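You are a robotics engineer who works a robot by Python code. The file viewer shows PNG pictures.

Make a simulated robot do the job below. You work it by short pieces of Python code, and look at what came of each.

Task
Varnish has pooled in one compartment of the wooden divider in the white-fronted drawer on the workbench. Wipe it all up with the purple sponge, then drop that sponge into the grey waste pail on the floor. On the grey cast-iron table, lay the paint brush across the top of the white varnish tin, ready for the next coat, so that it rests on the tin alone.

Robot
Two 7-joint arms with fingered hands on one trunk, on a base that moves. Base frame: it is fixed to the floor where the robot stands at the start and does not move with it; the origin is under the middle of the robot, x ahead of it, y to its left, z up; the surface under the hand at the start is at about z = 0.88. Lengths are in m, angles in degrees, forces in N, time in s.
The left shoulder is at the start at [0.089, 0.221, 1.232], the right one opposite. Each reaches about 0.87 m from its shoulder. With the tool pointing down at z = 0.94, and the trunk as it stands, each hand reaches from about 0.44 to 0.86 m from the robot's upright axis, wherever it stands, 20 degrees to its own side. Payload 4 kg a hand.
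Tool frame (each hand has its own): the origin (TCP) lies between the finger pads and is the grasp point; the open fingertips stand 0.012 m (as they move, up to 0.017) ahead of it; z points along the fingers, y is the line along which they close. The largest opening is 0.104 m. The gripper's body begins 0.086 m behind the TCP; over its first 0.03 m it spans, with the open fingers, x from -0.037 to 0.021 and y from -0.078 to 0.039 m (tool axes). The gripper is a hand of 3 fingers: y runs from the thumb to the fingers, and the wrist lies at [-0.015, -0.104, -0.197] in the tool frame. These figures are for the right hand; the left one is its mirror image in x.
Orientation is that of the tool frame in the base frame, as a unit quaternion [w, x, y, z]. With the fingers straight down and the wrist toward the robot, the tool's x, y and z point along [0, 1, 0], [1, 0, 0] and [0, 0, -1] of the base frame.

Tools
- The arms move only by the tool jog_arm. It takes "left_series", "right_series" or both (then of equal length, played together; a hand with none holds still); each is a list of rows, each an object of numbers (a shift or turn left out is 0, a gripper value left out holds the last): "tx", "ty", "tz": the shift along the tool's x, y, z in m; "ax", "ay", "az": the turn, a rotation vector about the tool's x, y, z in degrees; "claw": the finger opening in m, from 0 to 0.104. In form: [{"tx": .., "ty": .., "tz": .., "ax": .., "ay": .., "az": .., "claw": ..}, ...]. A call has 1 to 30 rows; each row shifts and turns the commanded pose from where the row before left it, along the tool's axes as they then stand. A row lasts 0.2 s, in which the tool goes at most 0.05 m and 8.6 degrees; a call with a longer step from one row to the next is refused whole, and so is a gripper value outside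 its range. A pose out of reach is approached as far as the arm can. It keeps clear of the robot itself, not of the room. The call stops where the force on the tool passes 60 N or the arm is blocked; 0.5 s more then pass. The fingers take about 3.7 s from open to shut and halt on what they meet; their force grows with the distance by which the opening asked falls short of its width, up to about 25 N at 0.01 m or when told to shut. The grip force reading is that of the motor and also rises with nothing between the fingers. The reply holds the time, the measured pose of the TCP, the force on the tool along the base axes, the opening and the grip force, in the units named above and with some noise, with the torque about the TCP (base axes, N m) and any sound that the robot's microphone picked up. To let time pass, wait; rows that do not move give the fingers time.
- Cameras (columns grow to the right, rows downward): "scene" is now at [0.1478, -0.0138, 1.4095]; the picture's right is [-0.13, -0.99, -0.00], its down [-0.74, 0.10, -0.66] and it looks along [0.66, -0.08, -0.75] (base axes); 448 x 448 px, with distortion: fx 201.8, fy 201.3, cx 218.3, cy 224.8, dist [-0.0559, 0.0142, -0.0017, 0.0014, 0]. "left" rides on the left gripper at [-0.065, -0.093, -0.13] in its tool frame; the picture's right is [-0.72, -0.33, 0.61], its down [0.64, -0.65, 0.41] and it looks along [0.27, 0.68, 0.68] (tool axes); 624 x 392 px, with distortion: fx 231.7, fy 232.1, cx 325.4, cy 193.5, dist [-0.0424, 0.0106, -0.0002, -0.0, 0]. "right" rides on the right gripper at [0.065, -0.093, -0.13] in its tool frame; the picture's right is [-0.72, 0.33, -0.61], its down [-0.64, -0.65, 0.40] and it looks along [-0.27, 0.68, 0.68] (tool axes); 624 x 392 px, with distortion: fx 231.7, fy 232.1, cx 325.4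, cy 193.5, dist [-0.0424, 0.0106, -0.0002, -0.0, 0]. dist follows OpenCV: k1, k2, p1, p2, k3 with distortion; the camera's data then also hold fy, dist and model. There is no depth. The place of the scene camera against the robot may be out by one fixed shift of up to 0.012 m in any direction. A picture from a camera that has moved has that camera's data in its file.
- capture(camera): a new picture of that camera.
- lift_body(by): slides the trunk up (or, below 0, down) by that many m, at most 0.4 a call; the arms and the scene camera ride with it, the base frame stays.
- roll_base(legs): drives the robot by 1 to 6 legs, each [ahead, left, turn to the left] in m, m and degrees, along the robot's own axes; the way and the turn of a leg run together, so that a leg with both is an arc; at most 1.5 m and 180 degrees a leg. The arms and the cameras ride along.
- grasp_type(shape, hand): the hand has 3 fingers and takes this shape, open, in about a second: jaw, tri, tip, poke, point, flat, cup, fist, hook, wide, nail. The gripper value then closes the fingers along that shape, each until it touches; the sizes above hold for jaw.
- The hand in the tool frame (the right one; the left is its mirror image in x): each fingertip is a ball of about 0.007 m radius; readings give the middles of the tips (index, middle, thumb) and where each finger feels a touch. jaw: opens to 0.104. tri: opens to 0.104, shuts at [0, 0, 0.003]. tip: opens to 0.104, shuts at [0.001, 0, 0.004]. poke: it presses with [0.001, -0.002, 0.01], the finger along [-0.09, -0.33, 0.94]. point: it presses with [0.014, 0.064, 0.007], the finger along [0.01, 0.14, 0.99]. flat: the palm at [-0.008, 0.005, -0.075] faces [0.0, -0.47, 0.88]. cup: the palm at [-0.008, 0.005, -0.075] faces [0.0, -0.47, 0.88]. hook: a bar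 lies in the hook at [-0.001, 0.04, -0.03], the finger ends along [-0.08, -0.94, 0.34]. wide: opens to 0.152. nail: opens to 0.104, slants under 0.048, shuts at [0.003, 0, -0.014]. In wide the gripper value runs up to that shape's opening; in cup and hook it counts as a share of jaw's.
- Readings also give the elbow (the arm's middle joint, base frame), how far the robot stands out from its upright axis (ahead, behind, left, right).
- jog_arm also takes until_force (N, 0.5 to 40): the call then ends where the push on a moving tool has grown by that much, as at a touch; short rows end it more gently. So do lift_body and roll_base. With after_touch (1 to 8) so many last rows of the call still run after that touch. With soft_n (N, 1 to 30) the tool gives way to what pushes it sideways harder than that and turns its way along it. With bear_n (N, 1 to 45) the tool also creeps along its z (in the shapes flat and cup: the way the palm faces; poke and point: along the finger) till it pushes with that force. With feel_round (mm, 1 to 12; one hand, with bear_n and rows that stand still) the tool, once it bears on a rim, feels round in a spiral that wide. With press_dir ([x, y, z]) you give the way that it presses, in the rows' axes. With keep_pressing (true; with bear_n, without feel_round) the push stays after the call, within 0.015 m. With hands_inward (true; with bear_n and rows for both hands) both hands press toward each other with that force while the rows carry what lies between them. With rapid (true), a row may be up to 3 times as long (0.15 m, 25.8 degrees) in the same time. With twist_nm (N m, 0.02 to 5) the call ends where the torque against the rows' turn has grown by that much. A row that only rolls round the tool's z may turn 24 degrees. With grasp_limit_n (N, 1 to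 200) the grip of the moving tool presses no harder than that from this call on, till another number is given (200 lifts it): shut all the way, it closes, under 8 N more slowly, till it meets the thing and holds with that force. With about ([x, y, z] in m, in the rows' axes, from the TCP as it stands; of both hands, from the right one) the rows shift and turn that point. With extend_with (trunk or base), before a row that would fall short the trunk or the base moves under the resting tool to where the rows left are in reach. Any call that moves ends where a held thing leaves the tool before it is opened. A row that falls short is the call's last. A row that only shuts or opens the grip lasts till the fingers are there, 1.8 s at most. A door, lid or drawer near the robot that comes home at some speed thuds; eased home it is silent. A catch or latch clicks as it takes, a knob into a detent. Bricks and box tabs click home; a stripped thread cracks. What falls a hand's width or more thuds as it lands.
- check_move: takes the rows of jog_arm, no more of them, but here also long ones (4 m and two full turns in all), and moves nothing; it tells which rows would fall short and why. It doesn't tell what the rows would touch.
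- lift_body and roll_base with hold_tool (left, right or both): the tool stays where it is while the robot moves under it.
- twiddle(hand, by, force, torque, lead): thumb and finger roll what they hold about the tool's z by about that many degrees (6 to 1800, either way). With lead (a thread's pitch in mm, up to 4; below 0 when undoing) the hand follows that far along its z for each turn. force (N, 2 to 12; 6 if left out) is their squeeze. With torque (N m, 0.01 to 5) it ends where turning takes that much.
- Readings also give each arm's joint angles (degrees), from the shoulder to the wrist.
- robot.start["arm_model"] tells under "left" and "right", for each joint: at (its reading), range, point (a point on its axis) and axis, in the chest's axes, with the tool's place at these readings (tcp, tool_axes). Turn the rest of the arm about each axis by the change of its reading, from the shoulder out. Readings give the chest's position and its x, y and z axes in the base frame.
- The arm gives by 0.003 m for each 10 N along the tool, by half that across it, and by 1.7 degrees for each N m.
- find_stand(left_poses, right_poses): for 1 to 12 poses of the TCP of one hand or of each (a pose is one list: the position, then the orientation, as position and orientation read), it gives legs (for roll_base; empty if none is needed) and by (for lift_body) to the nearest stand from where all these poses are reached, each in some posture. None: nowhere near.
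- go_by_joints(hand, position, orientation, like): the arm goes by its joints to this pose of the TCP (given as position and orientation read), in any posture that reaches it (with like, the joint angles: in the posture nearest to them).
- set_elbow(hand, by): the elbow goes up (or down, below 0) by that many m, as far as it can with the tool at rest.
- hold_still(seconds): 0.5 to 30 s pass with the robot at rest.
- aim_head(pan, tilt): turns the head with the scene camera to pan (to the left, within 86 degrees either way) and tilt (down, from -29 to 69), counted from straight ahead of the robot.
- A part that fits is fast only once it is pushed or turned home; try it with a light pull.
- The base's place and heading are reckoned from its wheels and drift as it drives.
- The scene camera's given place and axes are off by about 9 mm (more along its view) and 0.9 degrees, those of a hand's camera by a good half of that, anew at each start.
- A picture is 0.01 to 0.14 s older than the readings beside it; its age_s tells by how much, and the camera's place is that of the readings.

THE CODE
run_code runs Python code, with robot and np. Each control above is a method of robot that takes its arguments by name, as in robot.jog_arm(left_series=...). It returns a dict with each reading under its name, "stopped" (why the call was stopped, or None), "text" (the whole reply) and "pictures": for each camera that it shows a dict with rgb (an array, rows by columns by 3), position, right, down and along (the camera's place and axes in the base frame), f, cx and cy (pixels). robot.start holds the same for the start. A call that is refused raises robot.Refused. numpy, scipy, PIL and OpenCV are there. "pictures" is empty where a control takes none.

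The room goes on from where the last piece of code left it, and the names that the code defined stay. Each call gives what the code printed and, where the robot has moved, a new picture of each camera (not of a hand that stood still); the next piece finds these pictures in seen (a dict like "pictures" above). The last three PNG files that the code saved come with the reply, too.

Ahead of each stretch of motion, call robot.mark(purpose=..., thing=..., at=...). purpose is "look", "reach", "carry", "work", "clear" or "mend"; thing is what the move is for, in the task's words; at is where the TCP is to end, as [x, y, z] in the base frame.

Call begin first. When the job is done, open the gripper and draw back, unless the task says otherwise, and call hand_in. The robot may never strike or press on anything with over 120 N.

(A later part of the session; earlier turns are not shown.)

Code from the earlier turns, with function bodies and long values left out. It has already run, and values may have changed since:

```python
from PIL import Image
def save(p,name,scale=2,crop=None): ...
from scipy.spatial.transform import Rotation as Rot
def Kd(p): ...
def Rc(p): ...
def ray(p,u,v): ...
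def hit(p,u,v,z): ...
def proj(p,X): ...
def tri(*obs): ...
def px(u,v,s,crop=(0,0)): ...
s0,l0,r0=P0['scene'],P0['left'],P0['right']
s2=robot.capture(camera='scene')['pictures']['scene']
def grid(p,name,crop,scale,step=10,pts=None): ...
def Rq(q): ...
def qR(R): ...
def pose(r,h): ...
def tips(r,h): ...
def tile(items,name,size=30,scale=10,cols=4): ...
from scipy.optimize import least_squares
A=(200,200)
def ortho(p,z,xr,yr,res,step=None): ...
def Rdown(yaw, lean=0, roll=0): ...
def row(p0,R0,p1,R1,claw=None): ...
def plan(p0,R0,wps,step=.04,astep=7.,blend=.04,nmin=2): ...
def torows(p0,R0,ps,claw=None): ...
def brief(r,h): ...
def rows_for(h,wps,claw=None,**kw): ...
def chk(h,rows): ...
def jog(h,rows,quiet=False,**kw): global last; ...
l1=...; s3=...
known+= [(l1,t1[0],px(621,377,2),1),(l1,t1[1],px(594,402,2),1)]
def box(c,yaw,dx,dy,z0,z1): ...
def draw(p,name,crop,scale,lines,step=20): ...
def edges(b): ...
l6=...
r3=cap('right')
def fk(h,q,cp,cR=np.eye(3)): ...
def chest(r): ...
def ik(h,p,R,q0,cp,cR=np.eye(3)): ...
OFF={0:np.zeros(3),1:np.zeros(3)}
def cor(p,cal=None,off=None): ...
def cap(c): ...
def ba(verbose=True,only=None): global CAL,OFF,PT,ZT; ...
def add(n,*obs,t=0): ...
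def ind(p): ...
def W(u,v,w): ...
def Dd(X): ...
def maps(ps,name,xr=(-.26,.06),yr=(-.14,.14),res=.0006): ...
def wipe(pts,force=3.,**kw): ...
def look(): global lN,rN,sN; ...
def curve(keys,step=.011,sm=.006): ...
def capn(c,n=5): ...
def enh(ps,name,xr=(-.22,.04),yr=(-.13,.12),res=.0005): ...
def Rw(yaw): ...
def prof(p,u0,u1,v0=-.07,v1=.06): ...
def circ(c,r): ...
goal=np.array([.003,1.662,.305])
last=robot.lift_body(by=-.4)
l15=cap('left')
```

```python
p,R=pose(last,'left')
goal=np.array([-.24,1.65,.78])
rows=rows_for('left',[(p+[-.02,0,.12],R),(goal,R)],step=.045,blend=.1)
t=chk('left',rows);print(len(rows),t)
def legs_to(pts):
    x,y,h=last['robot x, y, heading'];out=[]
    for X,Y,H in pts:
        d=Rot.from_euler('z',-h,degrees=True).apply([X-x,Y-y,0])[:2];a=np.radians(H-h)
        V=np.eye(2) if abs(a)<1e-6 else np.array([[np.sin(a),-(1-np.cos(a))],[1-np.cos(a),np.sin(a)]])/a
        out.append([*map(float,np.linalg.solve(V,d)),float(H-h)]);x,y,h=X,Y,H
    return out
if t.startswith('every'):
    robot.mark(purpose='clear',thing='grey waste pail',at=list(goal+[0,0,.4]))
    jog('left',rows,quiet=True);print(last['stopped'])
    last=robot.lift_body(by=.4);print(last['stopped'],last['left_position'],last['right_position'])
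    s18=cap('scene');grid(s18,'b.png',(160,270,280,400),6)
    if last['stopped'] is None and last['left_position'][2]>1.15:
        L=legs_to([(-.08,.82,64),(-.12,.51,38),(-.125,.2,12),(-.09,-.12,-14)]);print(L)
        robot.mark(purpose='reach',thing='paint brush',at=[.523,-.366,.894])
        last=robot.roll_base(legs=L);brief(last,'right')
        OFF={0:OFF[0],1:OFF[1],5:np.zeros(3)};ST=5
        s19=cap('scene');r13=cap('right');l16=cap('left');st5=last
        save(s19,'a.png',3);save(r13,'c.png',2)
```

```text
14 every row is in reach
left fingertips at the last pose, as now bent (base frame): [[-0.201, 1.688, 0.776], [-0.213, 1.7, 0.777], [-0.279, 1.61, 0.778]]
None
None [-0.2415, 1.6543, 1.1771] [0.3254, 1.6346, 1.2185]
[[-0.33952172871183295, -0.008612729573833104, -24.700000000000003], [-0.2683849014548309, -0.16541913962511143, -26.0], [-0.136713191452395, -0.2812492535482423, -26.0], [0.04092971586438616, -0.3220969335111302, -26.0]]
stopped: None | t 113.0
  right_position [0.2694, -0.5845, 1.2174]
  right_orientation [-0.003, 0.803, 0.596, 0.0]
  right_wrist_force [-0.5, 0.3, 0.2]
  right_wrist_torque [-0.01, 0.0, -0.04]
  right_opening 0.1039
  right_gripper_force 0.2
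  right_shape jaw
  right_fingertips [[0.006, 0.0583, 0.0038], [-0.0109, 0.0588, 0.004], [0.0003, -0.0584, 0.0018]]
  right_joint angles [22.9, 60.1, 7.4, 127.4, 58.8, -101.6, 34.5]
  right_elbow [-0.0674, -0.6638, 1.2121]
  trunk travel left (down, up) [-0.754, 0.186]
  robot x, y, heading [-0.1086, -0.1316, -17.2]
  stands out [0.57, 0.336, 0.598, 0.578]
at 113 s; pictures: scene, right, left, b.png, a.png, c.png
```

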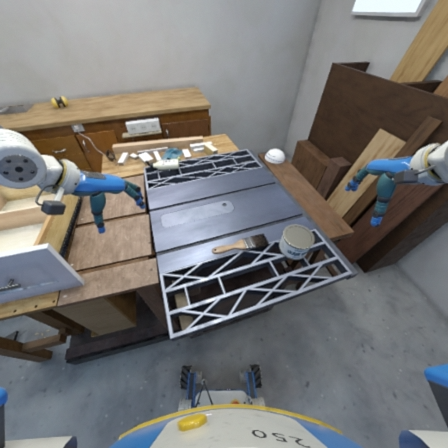

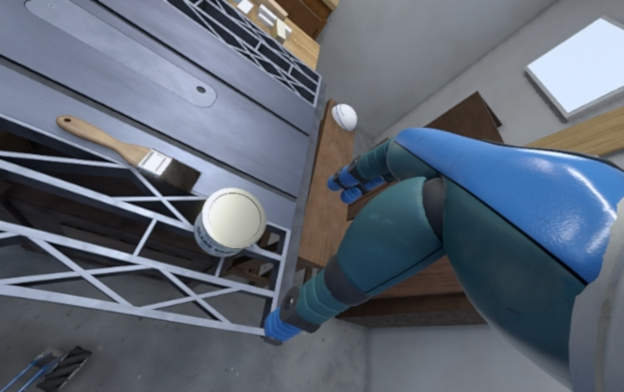

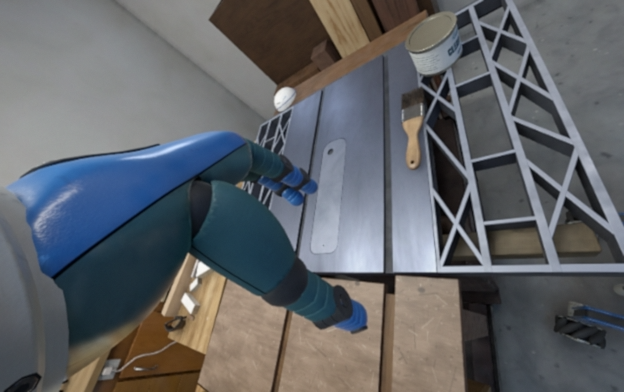

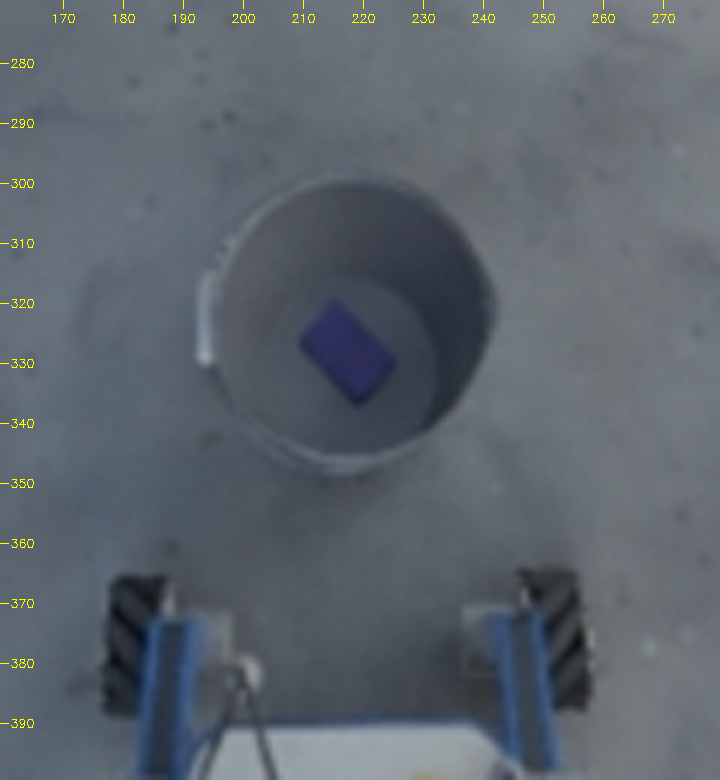

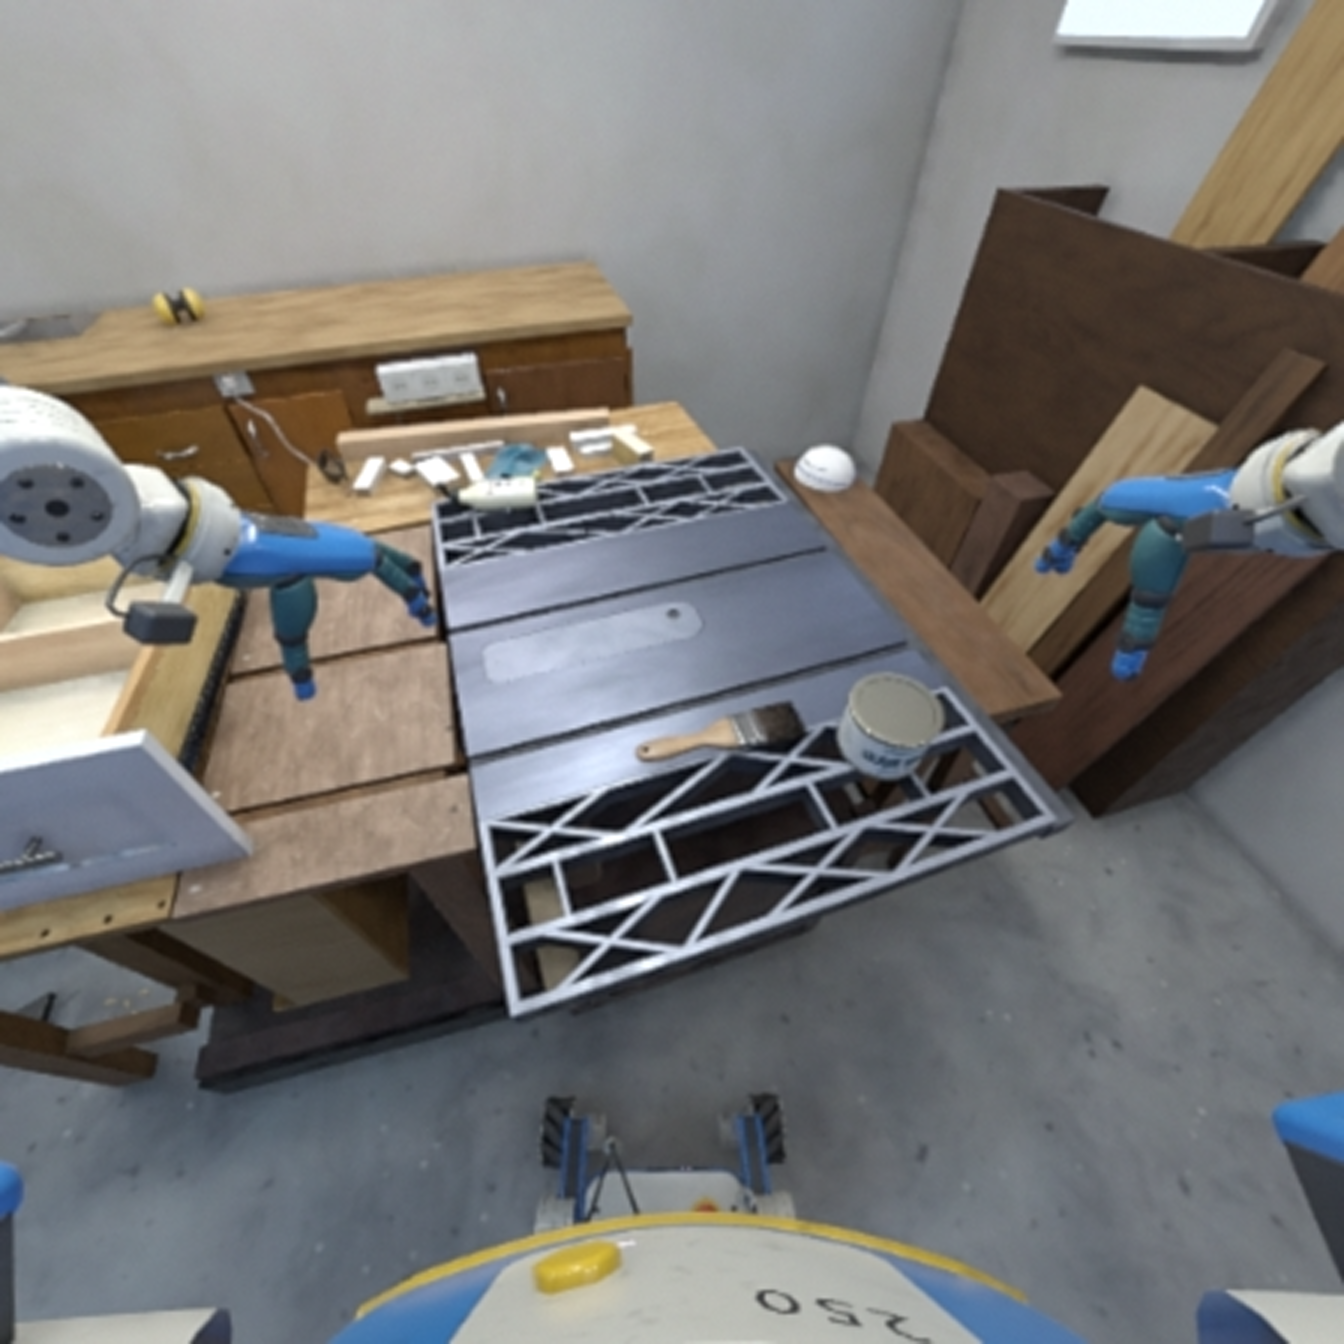

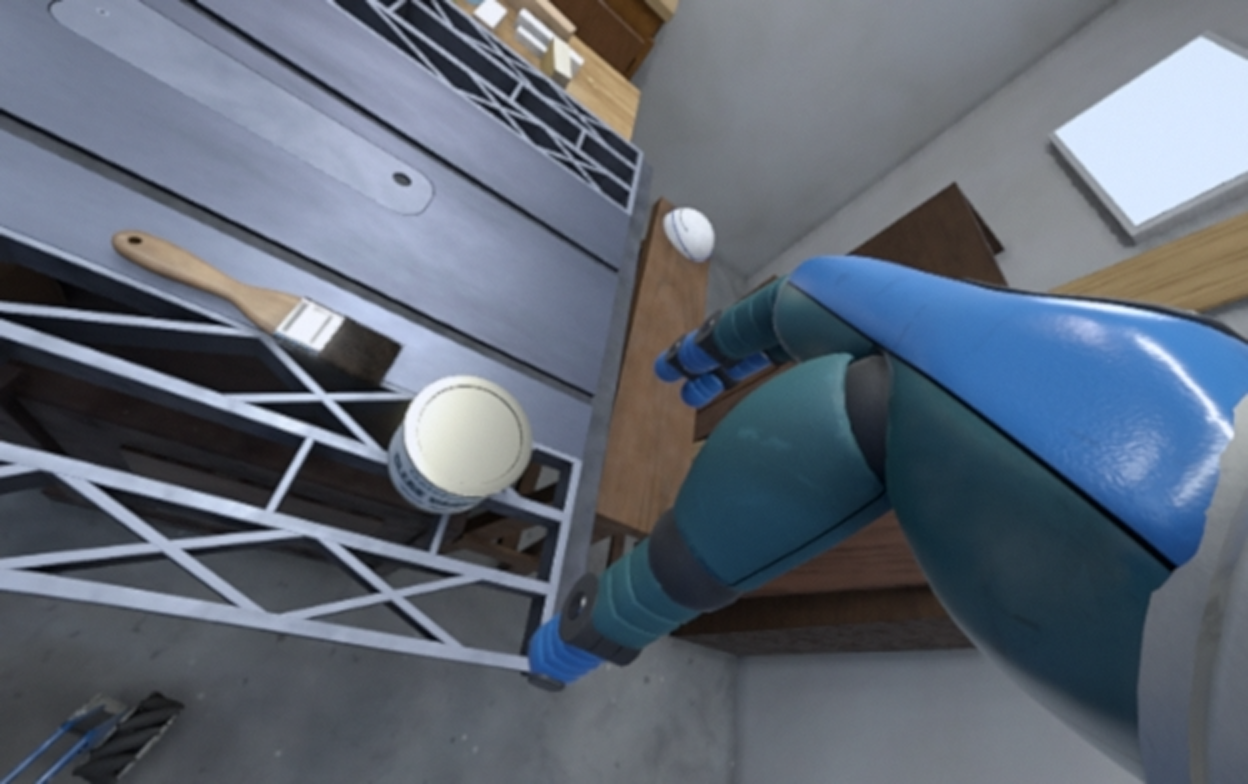

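```python
grid(l16,'a.png',(300,0,624,290),4,20)
grid(r13,'b.png',(40,80,300,290),5,20)
grid(s19,'c.png',(200,195,330,300),9,10)
```

```text
at 113 s; pictures: a.png, b.png, c.png
```

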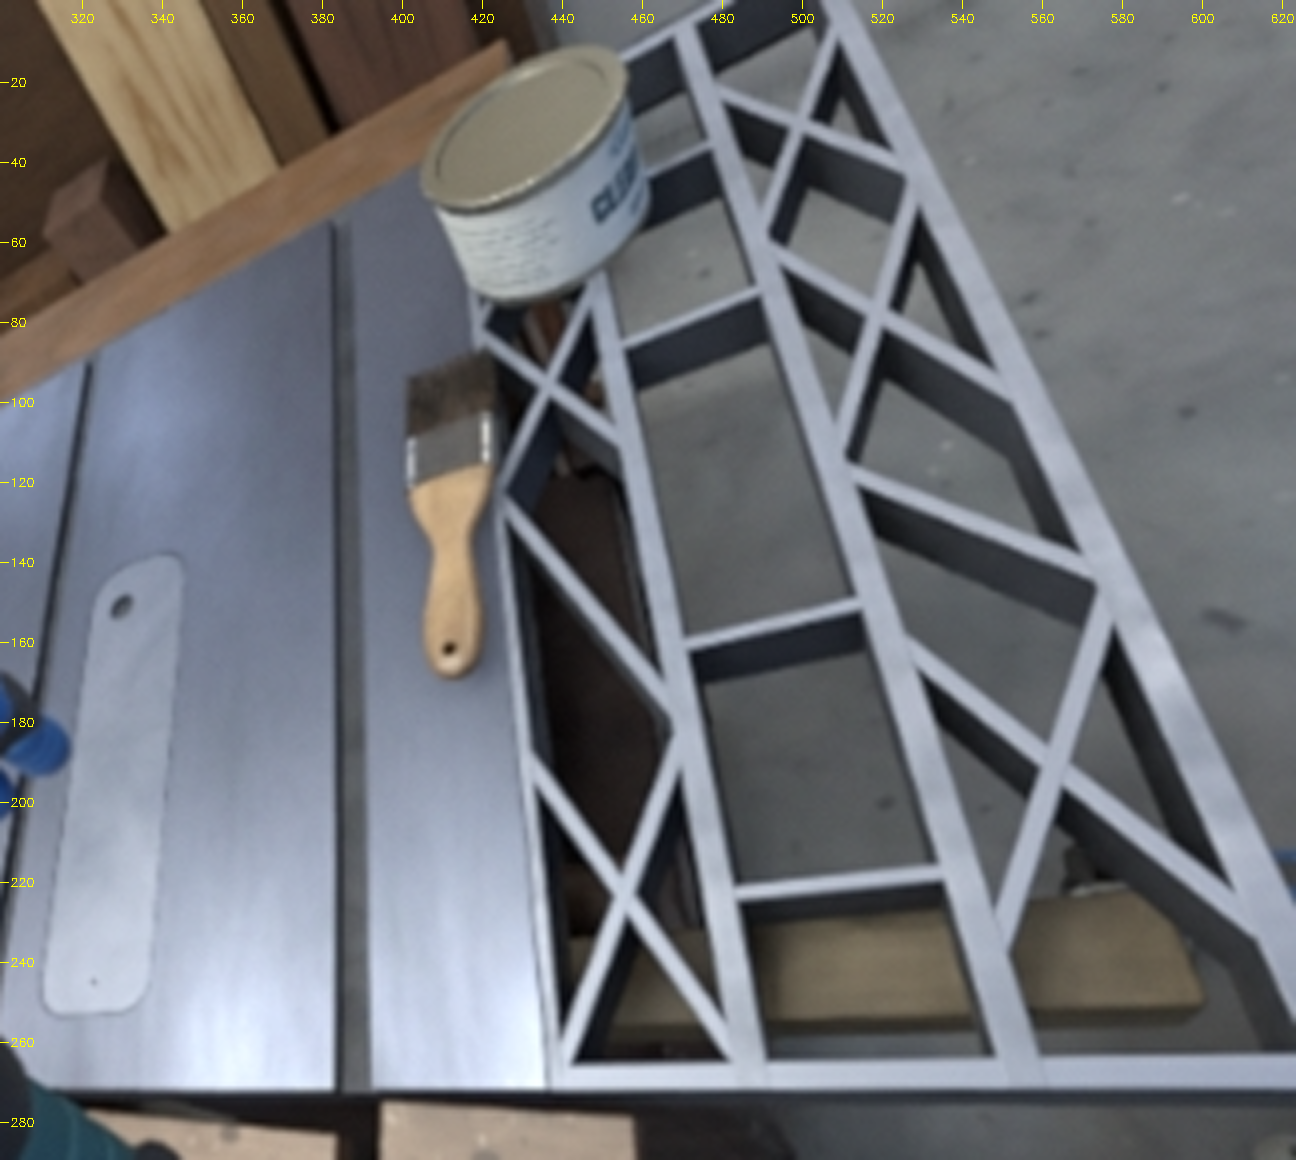

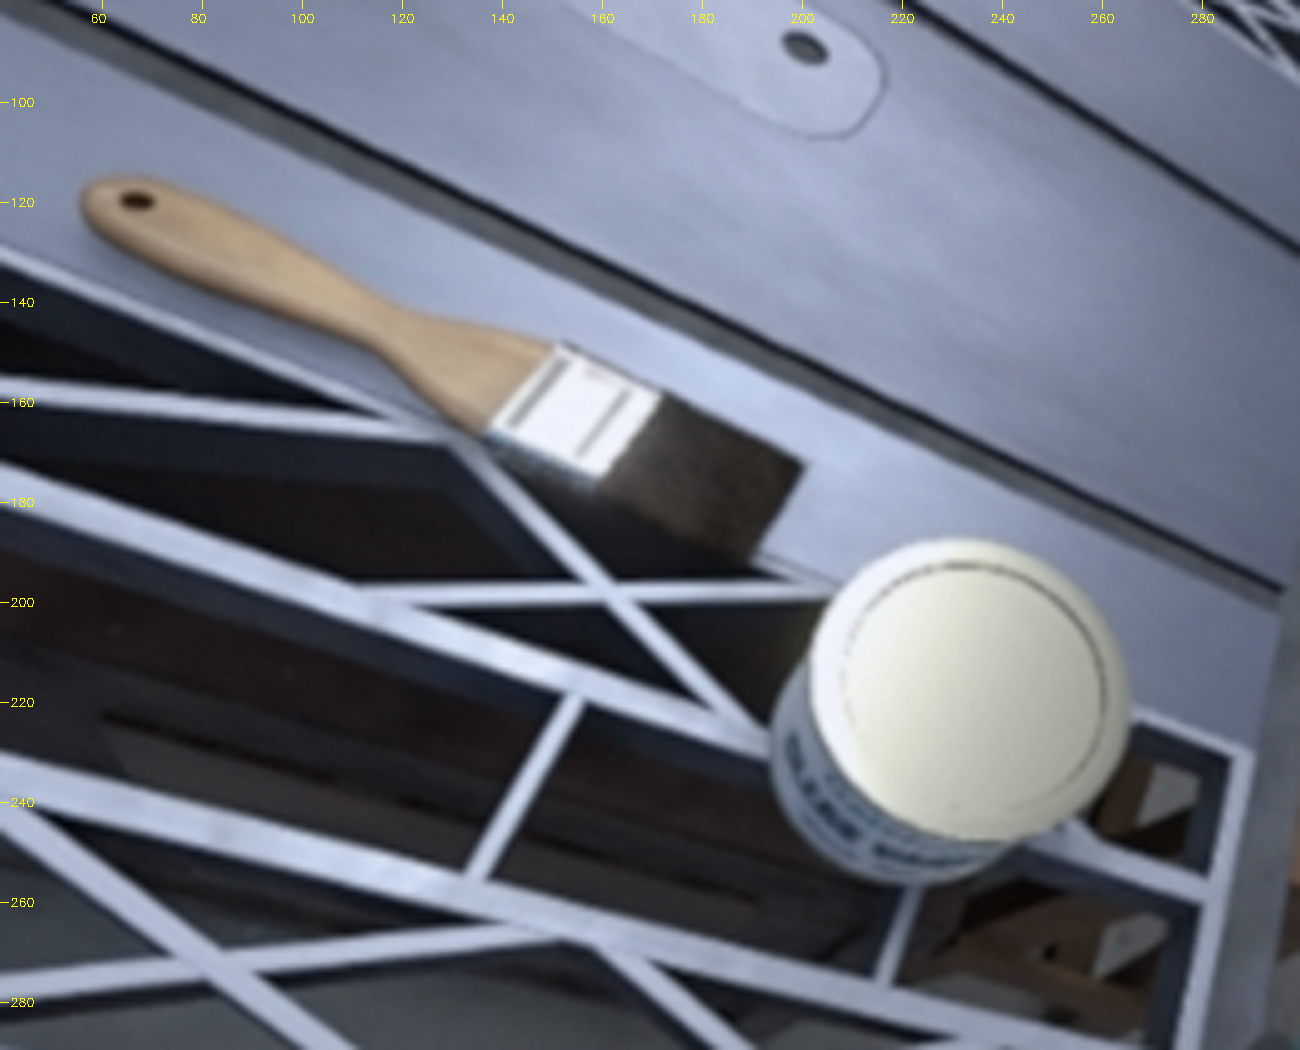

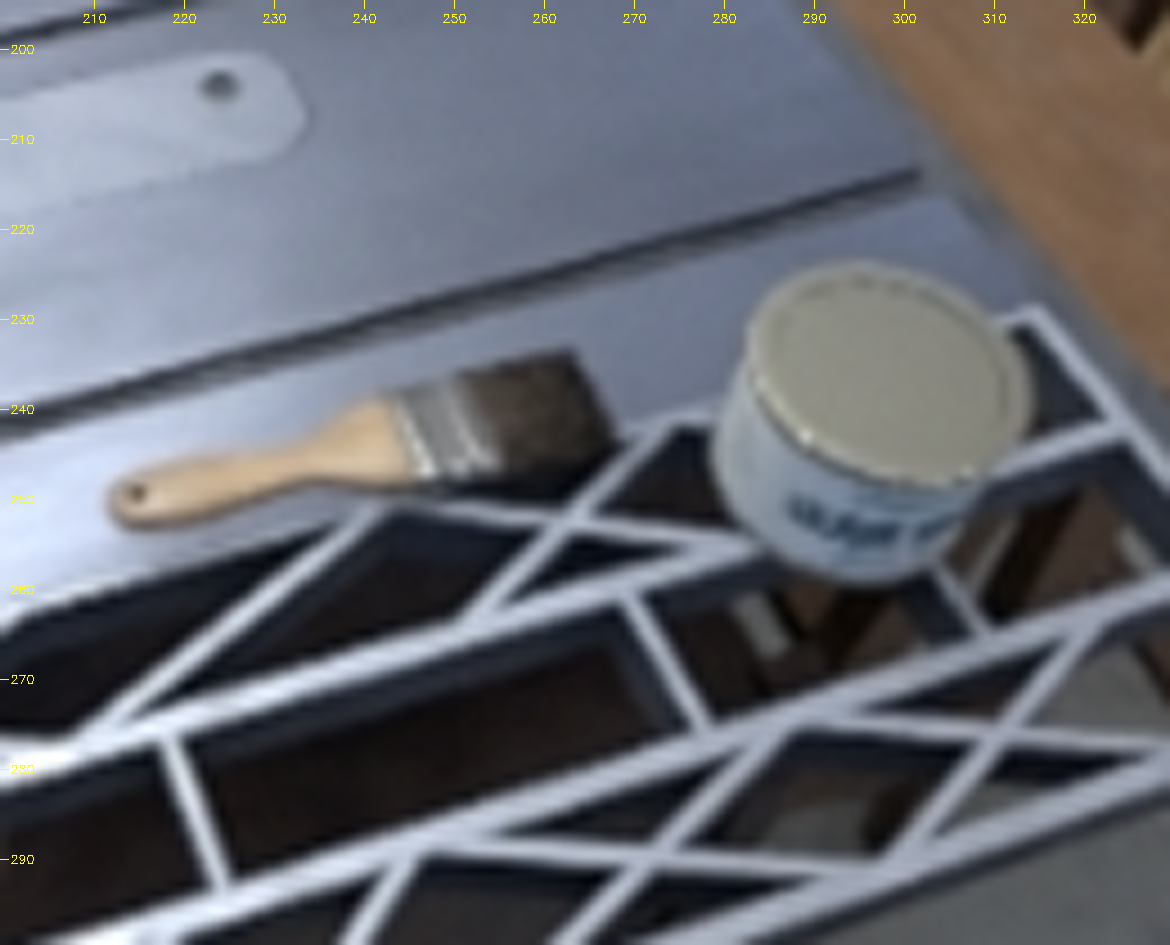

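```python
a=lambda u,v:(l16,px(u,v,4,(300,0)));b=lambda u,v:(r13,px(u,v,5,(40,80)));c=lambda u,v:(s19,px(u,v,9,(200,195)));d=lambda u,v:(r3,px(u,v,6,(145,235)))
add('A',a(121,606),b(805,47),c(219,86));add('B',a(94,981),(r13,px(103,12,2)))
add('bh',a(449,648),b(136,201),c(136,493),d(138,129))
add('C',a(686,646),c(168,737));add('D',a(862,603),c(222,886));add('E',a(1055,768),(s19,px(609,941,3)))
add('G',a(547,1089));add('H',a(373,1089));add('I',a(335,1089));add('F',(s19,px(511,1017,3)))
add('X1',a(548,385),b(612,594),c(568,521),d(508,570),(s0,px(1052,372,8,A)),t=1)
add('K1',a(624,351),b(577,696),c(628,596),d(460,712),t=1)
add('K2',a(760,290),b(476,879),c(707,729),t=1)
add('X2',a(878,315),b(214,966),c(647,859),t=1)
add('X3',a(800,127),(r13,px(396,595,2)),c(1003,734),t=1)
add('btip',b(808,463),c(573,349),d(720,382),a(405,376))
# known fingertips belong to the odometry frame of their own stand
_cor=cor
def ba5():
    global known
    k=known;known=[(dict(p,st=ST),X,uv,s) for p,X,uv,s in k]
    try: ba()
    finally: known=k
ba5()
def edgefit(obs,x0):
    def f(x):
        r=[]
        for p,uv in obs:
            X=hit(cor(p),*uv,x[2]);r.append(np.hypot(*(X[:2]-x[:2]))-x[3])
        return np.array(r)*1000
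    s=least_squares(f,x0);return s.x,np.round(s.fun,1)
TIN,e=edgefit([b(960,538),b(811,670),b(1131,700),b(985,842),b(1080,583),b(858,578),b(860,790),b(1085,805),a(422,182),a(480,211),a(628,75),a(575,46),a(490,83),a(575,167),c(748,345),c(860,261),c(1033,400),c(930,486),c(975,302),c(810,446)],[.44,-.55,.96,.055]);print(TIN,e)
Image.fromarray(np.vstack([np.hstack([ortho(cor(p),.894,(.42,.58),(-.50,-.20),.0005,.02) for p in pp]) for pp in((r13,r3),(l16,s19))])).save('c.png')
```

```text
{'scene': array([-0.0142,  0.008 ,  0.0082, -0.0053, -0.0068,  0.0013,  0.0079,  0.0072, -0.0035]), 'left': array([-0.0022,  0.0011, -0.0092,  0.005 ,  0.0016,  0.0011]), 'right': array([0.0073, 0.0005, 0.0015, 0.0026, 0.0034, 0.0059])} 0.8788194448614146 {0: array([-0.0381, -0.0061, -0.0815]), 1: array([-0.035 , -0.0026, -0.0783]), 5: array([0., 0., 0.])} 76.67480609904939
A [ 0.7021 -0.4036  0.879 ] [[-0.1, -0.3], [0.0, -0.1], [-0.4, -0.0], [-0.5, 0.1], [-0.0, -0.3], [0.2, 0.8], [0.2, -0.2], [0.2, -0.0], [0.2, 0.4], [0.6, 0.2], [-0.1, 0.2]]
B [ 0.684  -0.1257  0.879 ] [[-0.2, -0.1], [0.2, 0.7], [0.1, 0.1], [-0.1, 0.1], [-0.2, -0.0]]
C [ 0.3578 -0.2651  0.8789] [[-0.0, 0.2], [-0.3, -0.5], [0.4, 0.1], [-0.2, 0.5], [0.3, 0.2], [0.4, -1.1], [-0.1, -0.1], [-0.5, 0.5]]
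D [ 0.2927 -0.2661  0.879 ] [[-0.2, 0.1], [0.2, 0.7], [-0.4, -0.2], [0.7, -0.7], [-0.6, 0.2], [-0.6, 0.3], [-0.2, 1.0]]
E [ 0.2516 -0.1822  0.8787] [[0.0, -0.3], [-0.0, 0.2], [-1.2, -0.5], [-0.0, -0.8], [0.0, 0.6]]
F [ 0.2101 -0.0708  0.8786] [[0.3, -0.3], [-0.1, -0.1], [-0.3, -0.4], [0.1, 0.2], [0.0, 0.3], [-0.6, 0.8]]
G [ 0.4329 -0.0688  0.8788] [[0.6, -0.1], [0.3, 0.1], [-0.1, -1.0], [-1.4, -0.1], [-0.8, 0.4], [0.2, 0.1], [0.3, -0.8], [0.2, -0.2]]
H [ 0.5106 -0.0673  0.8786] [[0.2, 0.0], [-0.2, -0.8], [-1.0, 0.1], [0.7, -0.2], [-0.1, 0.1], [-0.6, -0.0]]
I [ 0.5284 -0.0671  0.8787] [[0.4, -0.2], [-0.2, -0.1], [-0.6, 0.9], [-0.2, -0.5], [0.1, -0.4], [-0.1, -0.1]]
bh [ 0.4603 -0.2847  0.8947] [[0.2, -0.2], [-0.1, 0.1], [0.6, -0.3], [-0.3, 0.1], [0.4, 0.9], [0.6, -0.6], [0.2, 0.2], [0.4, -0.2], [-0.2, 0.5], [-0.3, 0.3]]
X1 [ 0.4004 -0.4574  0.879 ] [[0.3, 0.1], [0.3, 0.0], [-0.3, 0.6], [-0.1, -0.4], [0.4, -0.2]]
K1 [ 0.3609 -0.4641  0.8787] [[-0.3, -0.7], [0.0, 0.1], [-0.6, 0.4], [-0.1, -0.0]]
K2 [ 0.2954 -0.4659  0.8791] [[0.1, 0.2], [0.3, 0.0], [-0.5, 0.7]]
X2 [ 0.2554 -0.4207  0.879 ] [[0.2, 0.1], [0.2, -0.1], [-0.2, 0.5]]
X3 [ 0.2581 -0.5779  0.8786] [[-0.0, -0.5], [0.0, -0.2], [-0.2, 0.3]]
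btip [ 0.4766 -0.4935  0.8951] [[0.3, -0.5], [-0.3, 0.0], [0.1, 0.2], [0.9, 0.1]]
[ 0.3853 -0.5777  0.9579  0.0571] [-0.9 -0.1 -3.  -0.9 -0.6 -1.3 -0.2 -2.2 -1.5  3.  -0.4  1.9  3.1  6.1 -2.3  1.6  0.1 -1.   1.6 -3. ]
at 113 s; pictures: c.png
```

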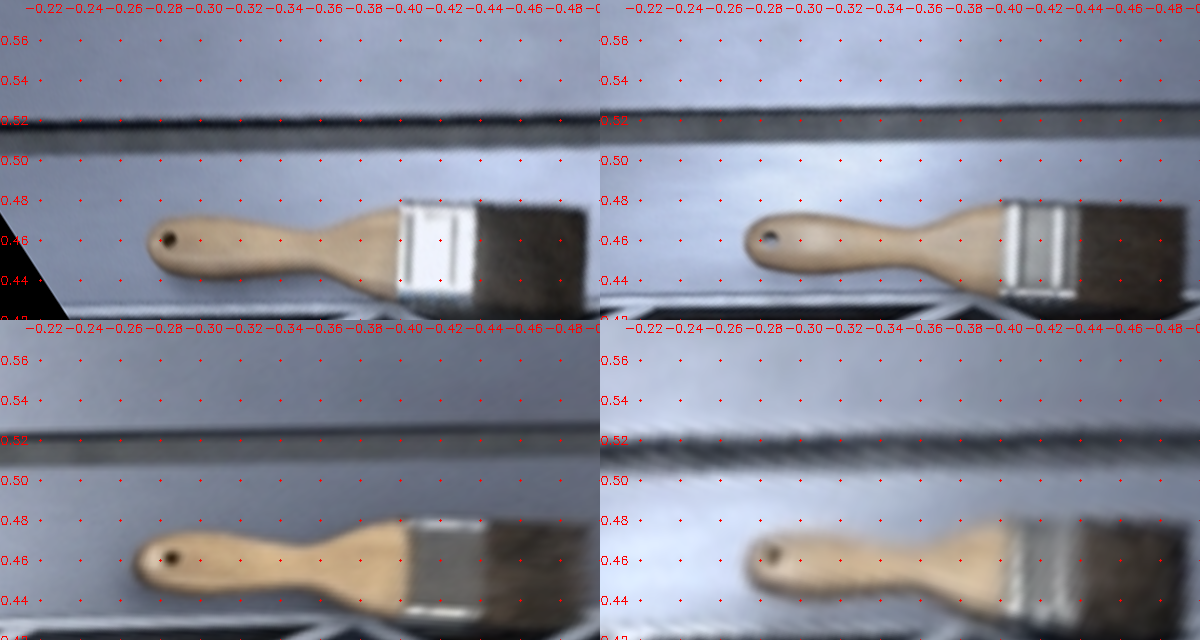

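```python
Rb=Rdown(-2.1);GB=np.array([.4555,-.415,.8935])
rows=rows_for('right',[(GB+[-.01,-.01,.11],Rb),(GB+[0,0,.04],Rb)],claw=.072,blend=.06)
t=chk('right',rows+[{'tz':.04}]);print(len(rows),t)
if t.startswith('every'):
    robot.mark(purpose='reach',thing='paint brush',at=list(GB))
    jog('right',rows);st6=last
    r14=cap('right');l17=cap('left');s20=cap('scene')
    fb=edges(box(np.array([.4553,-.42]),-2.1,.05,.038,ZT,.896))
    draw(cor(r14),'a.png',(100,60,400,340),4,fb)
    T=tips(last,'right');grid(l17,'b.png',(350,0,500,180),6,10,proj(cor(l17),T))
```

```text
12 every row is in reach
right fingertips at the last pose, as now bent (base frame): [[0.513, -0.411, 0.892], [0.513, -0.428, 0.891], [0.396, -0.412, 0.893]]
stopped: None | t 116.6
  right_position [0.4559, -0.4137, 0.9358]
  right_orientation [0.001, 0.721, 0.692, -0.001]
  right_wrist_force [-0.6, 0.0, -0.4]
  right_wrist_torque [-0.03, -0.01, 0.01]
  right_opening 0.0717
  right_gripper_force 0.1
  right_shape jaw
  right_fingertips [[0.0064, 0.0426, 0.0042], [-0.0112, 0.0434, 0.0039], [-0.0005, -0.0439, 0.003]]
  right_joint angles [32.2, 29.2, -36.8, 90.7, 24.8, -65.3, 29.9]
  right_elbow [0.0464, -0.5422, 1.1106]
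  right joints allow a turn about the tool's z of [130.0, -110.0]
  trunk travel left (down, up) [-0.754, 0.186]
  robot x, y, heading [-0.1084, -0.1311, -17.2]
  stands out [0.696, 0.336, 0.601, 0.425]
at 117 s; pictures: scene, right, left, a.png, b.png
```

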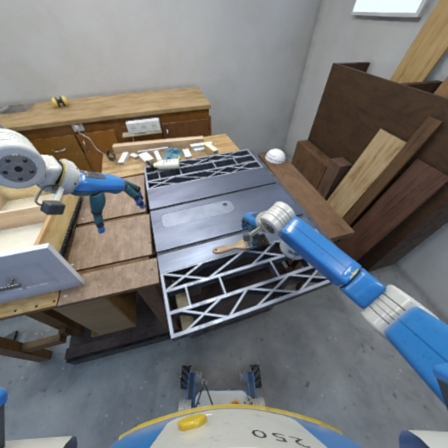

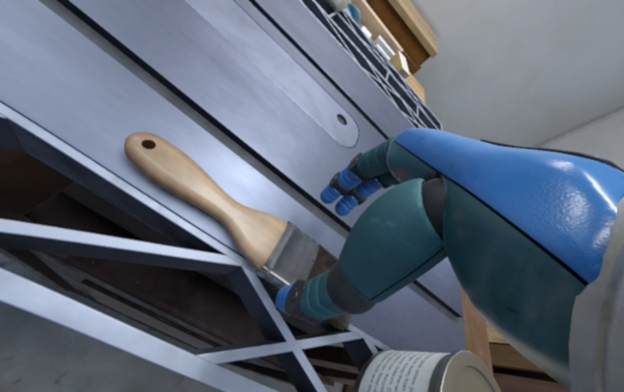

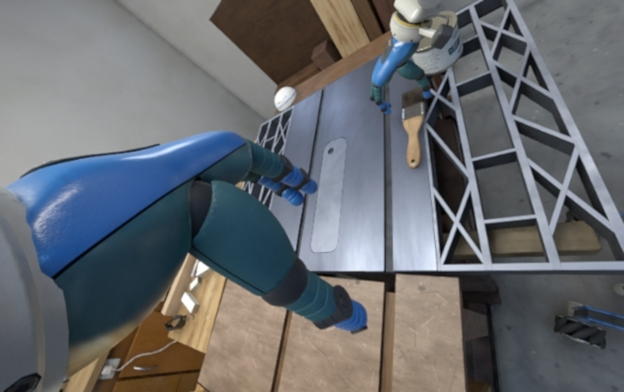

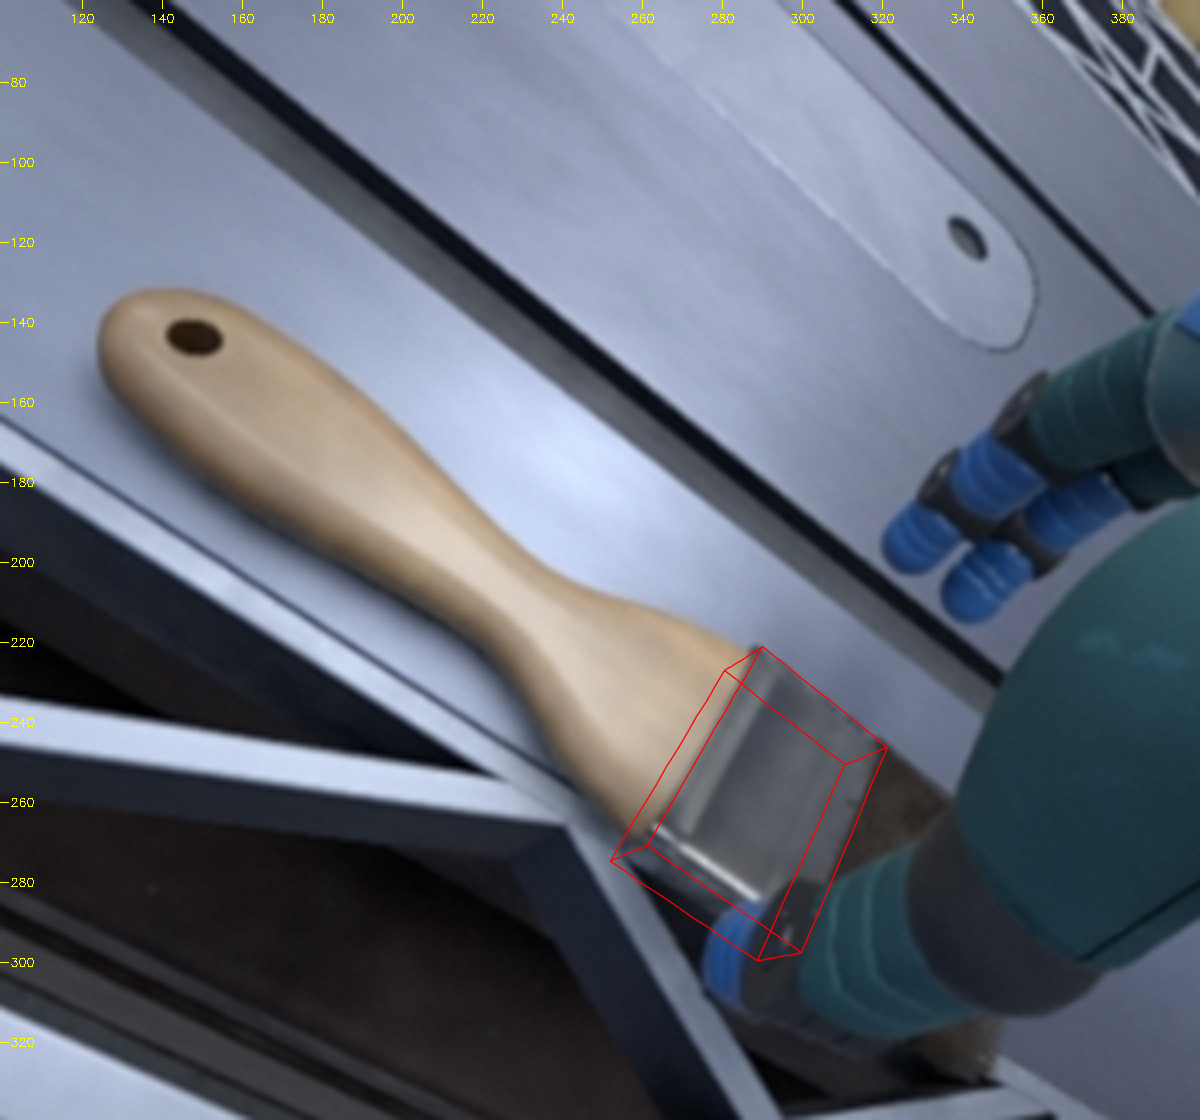

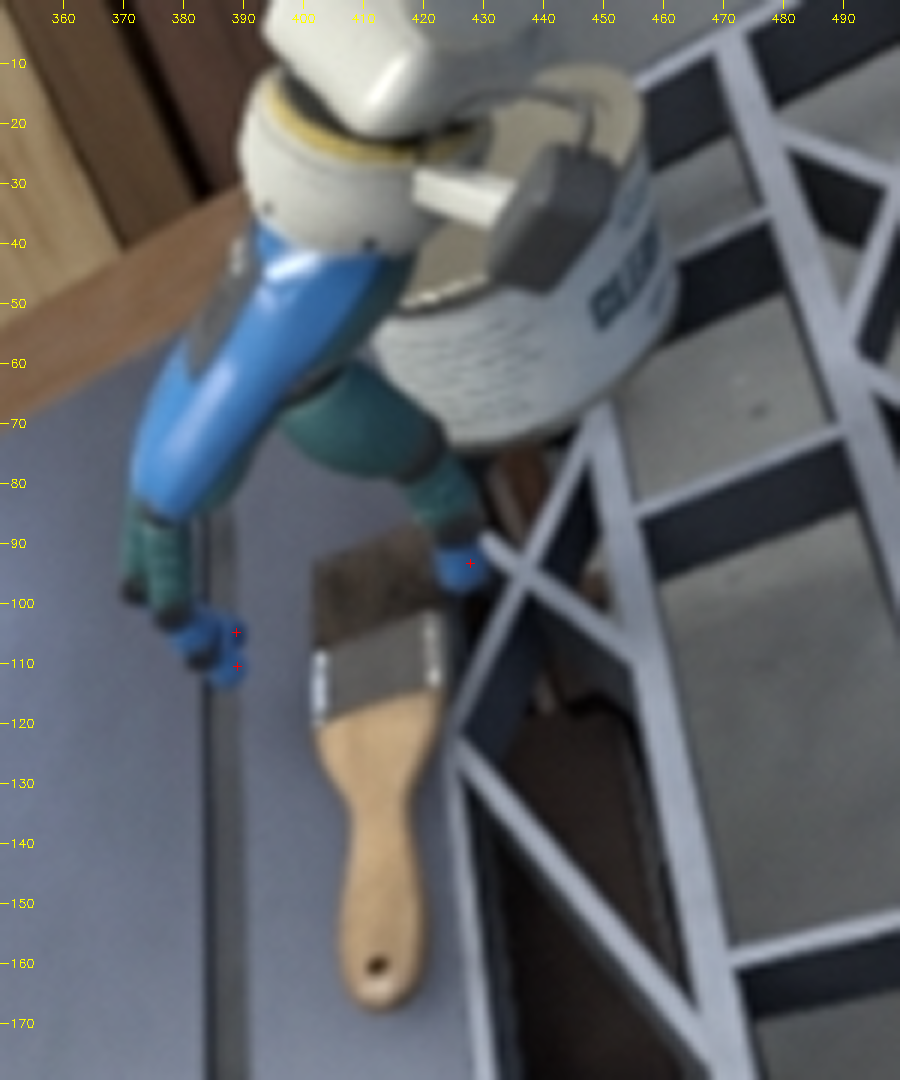

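```python
GB=np.array([.4572,-.4165,.893])
robot.mark(purpose='reach',thing='paint brush',at=list(GB))
p,R=pose(last,'right')
rows=torows(p,R,[(GB+[0,0,z],Rb) for z in(.028,.014,.006,.003,.001,0)])
jog('right',rows,until_force=2.)
if last['stopped'] is None and abs(last['right_position'][2]-.893)<.0016:
    jog('right',[{'claw':.036},{},{}],grasp_limit_n=9)
r15=cap('right');l18=cap('left')
grid(r15,'a.png',(100,60,400,340),4,20);grid(l18,'b.png',(350,20,500,180),6,10)
```

```text
stopped: None | t 119.0
  right_position [0.4574, -0.418, 0.8931]
  right_orientation [0.001, 0.721, 0.692, -0.001]
  right_wrist_force [0.2, -0.9, -0.1]
  right_wrist_torque [0.03, 0.01, 0.05]
  right_opening 0.0717
  right_gripper_force 0.1
  right_shape jaw
  right_fingertips [[0.0064, 0.0426, 0.0042], [-0.0112, 0.0434, 0.0039], [-0.0005, -0.0439, 0.003]]
  right_joint angles [30.6, 27.3, -38.1, 84.7, 23.0, -59.0, 28.8]
  right_elbow [0.0484, -0.5324, 1.1043]
  right joints allow a turn about the tool's z of [120.0, -90.0]
  trunk travel left (down, up) [-0.754, 0.186]
  robot x, y, heading [-0.1084, -0.1311, -17.2]
  stands out [0.698, 0.336, 0.601, 0.418]
stopped: None | t 120.4
  right_position [0.4573, -0.4183, 0.8928]
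  right_orientation [0.001, 0.721, 0.692, -0.001]
  right_wrist_force [0.4, -0.1, -0.6]
  right_mean force [-0.07, 0.05, 0.04]
  right_wrist_torque [-0.04, -0.03, 0.0]
  right_opening 0.0462
  right_gripper_force 9.2
  right_shape jaw
  right_fingertips [[0.0061, 0.0302, 0.004], [-0.0107, 0.0313, 0.0041], [0.0001, -0.0309, 0.0032]]
  right_touch [[0.0055, 0.0252, 0.0044], [-0.0104, 0.024, 0.004], [0.0001, -0.0256, 0.0034]]
  right_joint angles [30.6, 27.4, -38.1, 84.7, 23.0, -59.0, 28.8]
  right_elbow [0.0484, -0.5324, 1.1043]
  right joints allow a turn about the tool's z of [120.0, -90.0]
  trunk travel left (down, up) [-0.754, 0.186]
  robot x, y, heading [-0.1084, -0.1311, -17.2]
  stands out [0.692, 0.336, 0.601, 0.418]
at 120 s; pictures: scene, right, a.png, b.png
```

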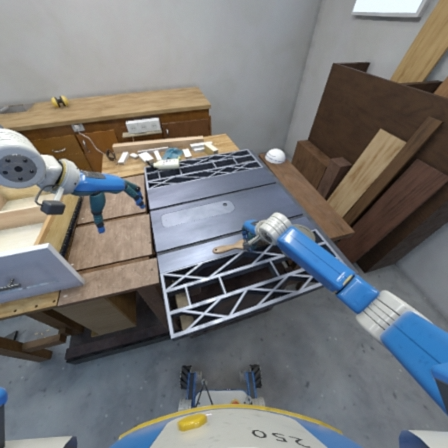

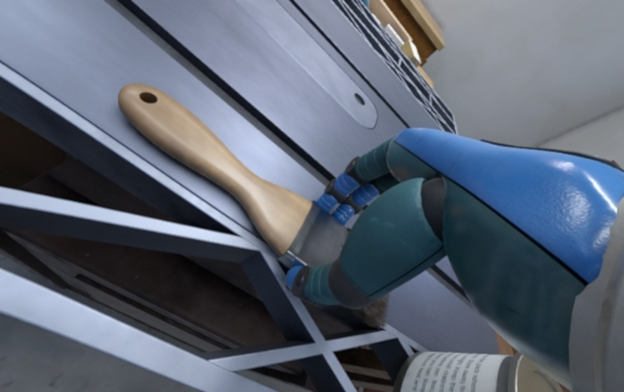

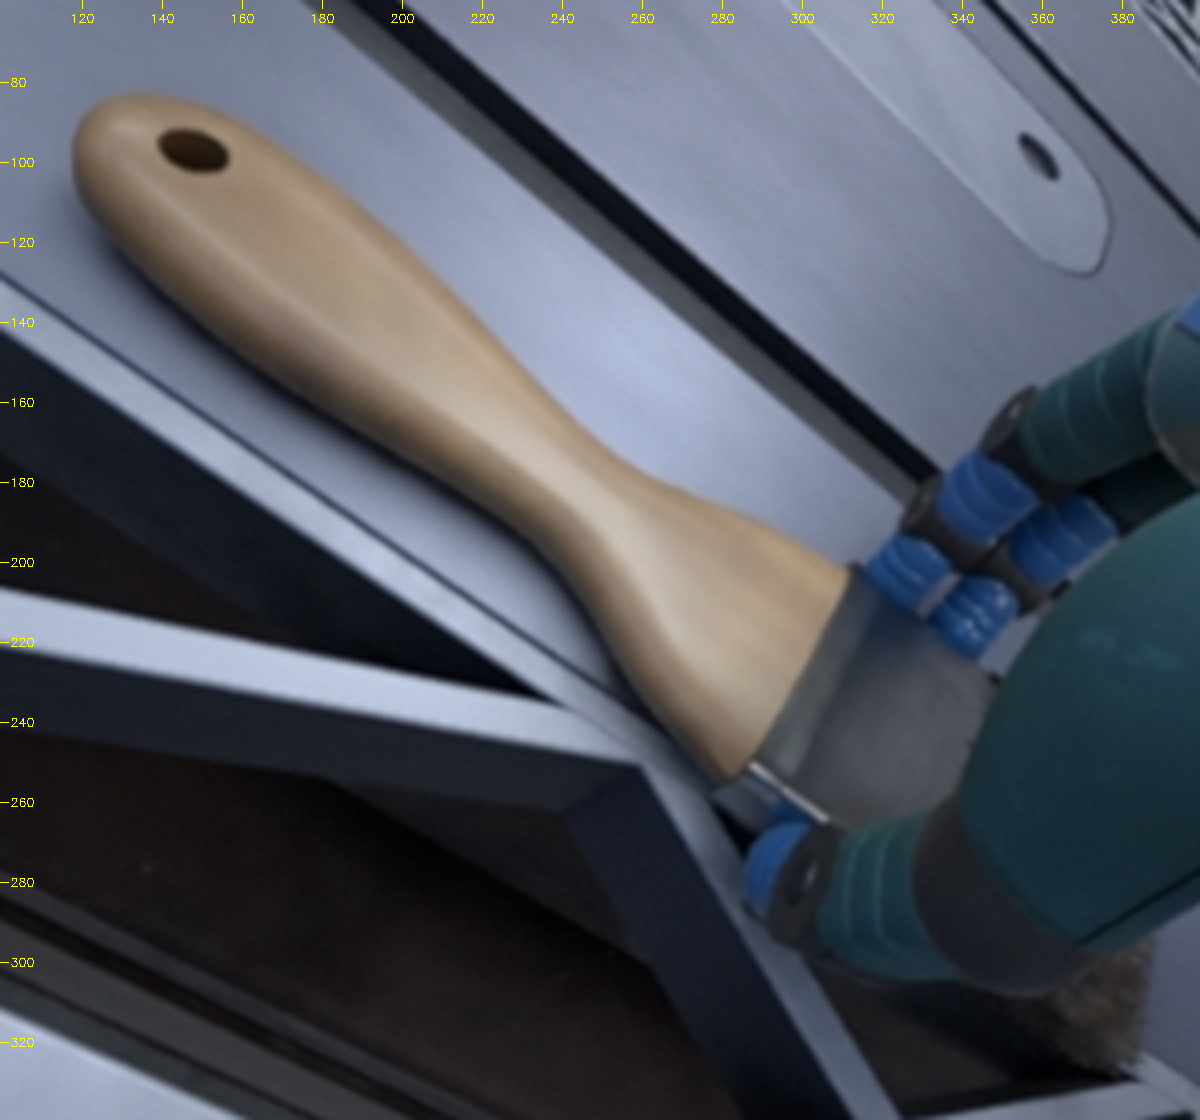

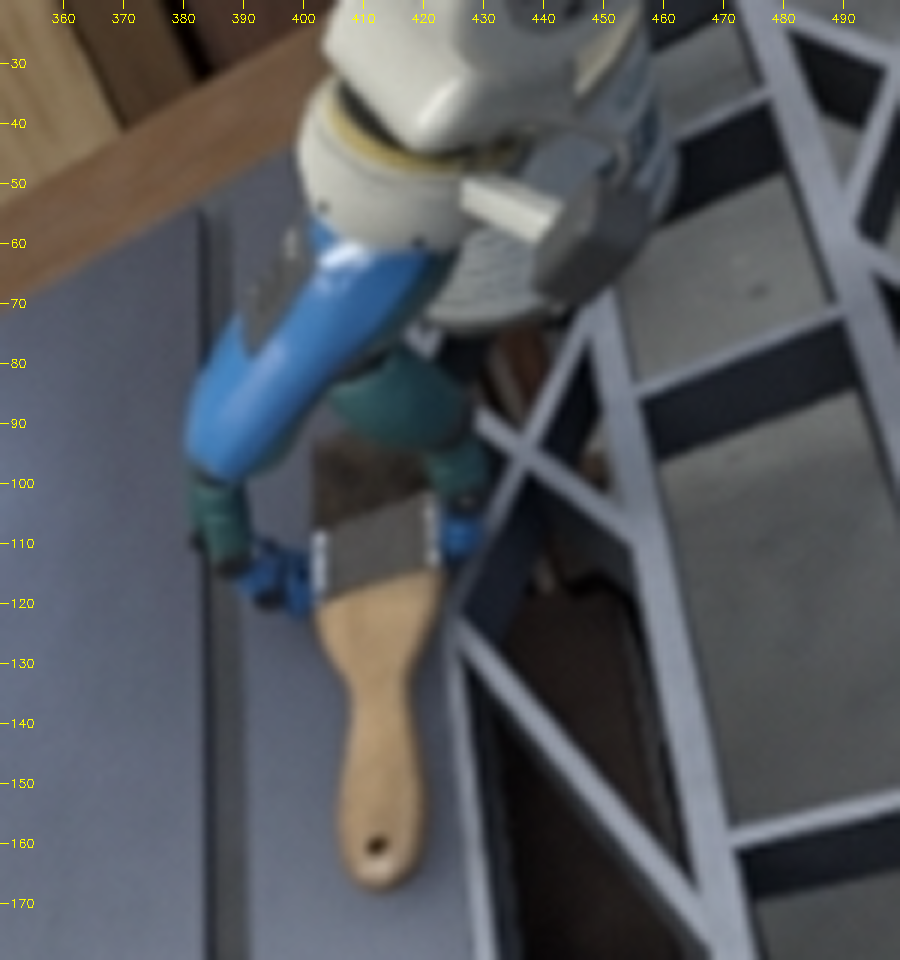

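```python
PL=np.r_[TIN[:2],0]-.026*Rb[:,0]
p,R=pose(last,'right')
robot.mark(purpose='carry',thing='paint brush',at=list(PL+[0,0,.976]))
ps=[(p+[0,0,.005],Rb)]+plan(p+[0,0,.005],Rb,[(p+[0,0,.118],Rb),(PL+[.012,.03,1.022],Rb),(PL+[0,0,1.0],Rb)],step=.025,blend=.04)
rows=torows(p,R,ps);t=chk('right',rows);print(len(rows),t)
if t.startswith('every'):
    jog('right',rows)
    r16=cap('right');l19=cap('left');s21=cap('scene')
    draw(cor(r16),'a.png',(100,60,420,360),4,[circ(TIN[:3],TIN[3])]);draw(cor(l19),'b.png',(350,0,500,130),6,[circ(TIN[:3],TIN[3])])
```

```text
16 every row is in reach
right fingertips at the last pose, as now bent (base frame): [[0.414, -0.598, 0.995], [0.415, -0.615, 0.995], [0.353, -0.602, 0.996]]
stopped: None | t 124.6
  right_position [0.3851, -0.6017, 1.0015]
  right_orientation [-0.001, 0.717, 0.697, 0.002]
  right_wrist_force [-0.3, -0.3, -0.5]
  right_wrist_torque [-0.05, -0.02, -0.01]
  right_opening 0.0464
  right_gripper_force 8.9
  right_shape jaw
  right_fingertips [[0.0061, 0.0302, 0.004], [-0.0113, 0.0301, 0.0037], [0.0001, -0.0309, 0.0032]]
  right_touch [[0.006, 0.0253, 0.0033], [-0.0119, 0.0254, 0.0045], [-0.0003, -0.0257, 0.0031]]
  right_joint angles [23.0, 51.3, -19.7, 96.5, 50.2, -62.9, 10.3]
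  right_elbow [-0.0431, -0.6313, 1.1617]
  right joints allow a turn about the tool's z of [90.0, -120.0]
  trunk travel left (down, up) [-0.754, 0.186]
  robot x, y, heading [-0.1084, -0.1311, -17.2]
  stands out [0.677, 0.336, 0.6, 0.538]
at 125 s; pictures: scene, right, a.png, b.png
```

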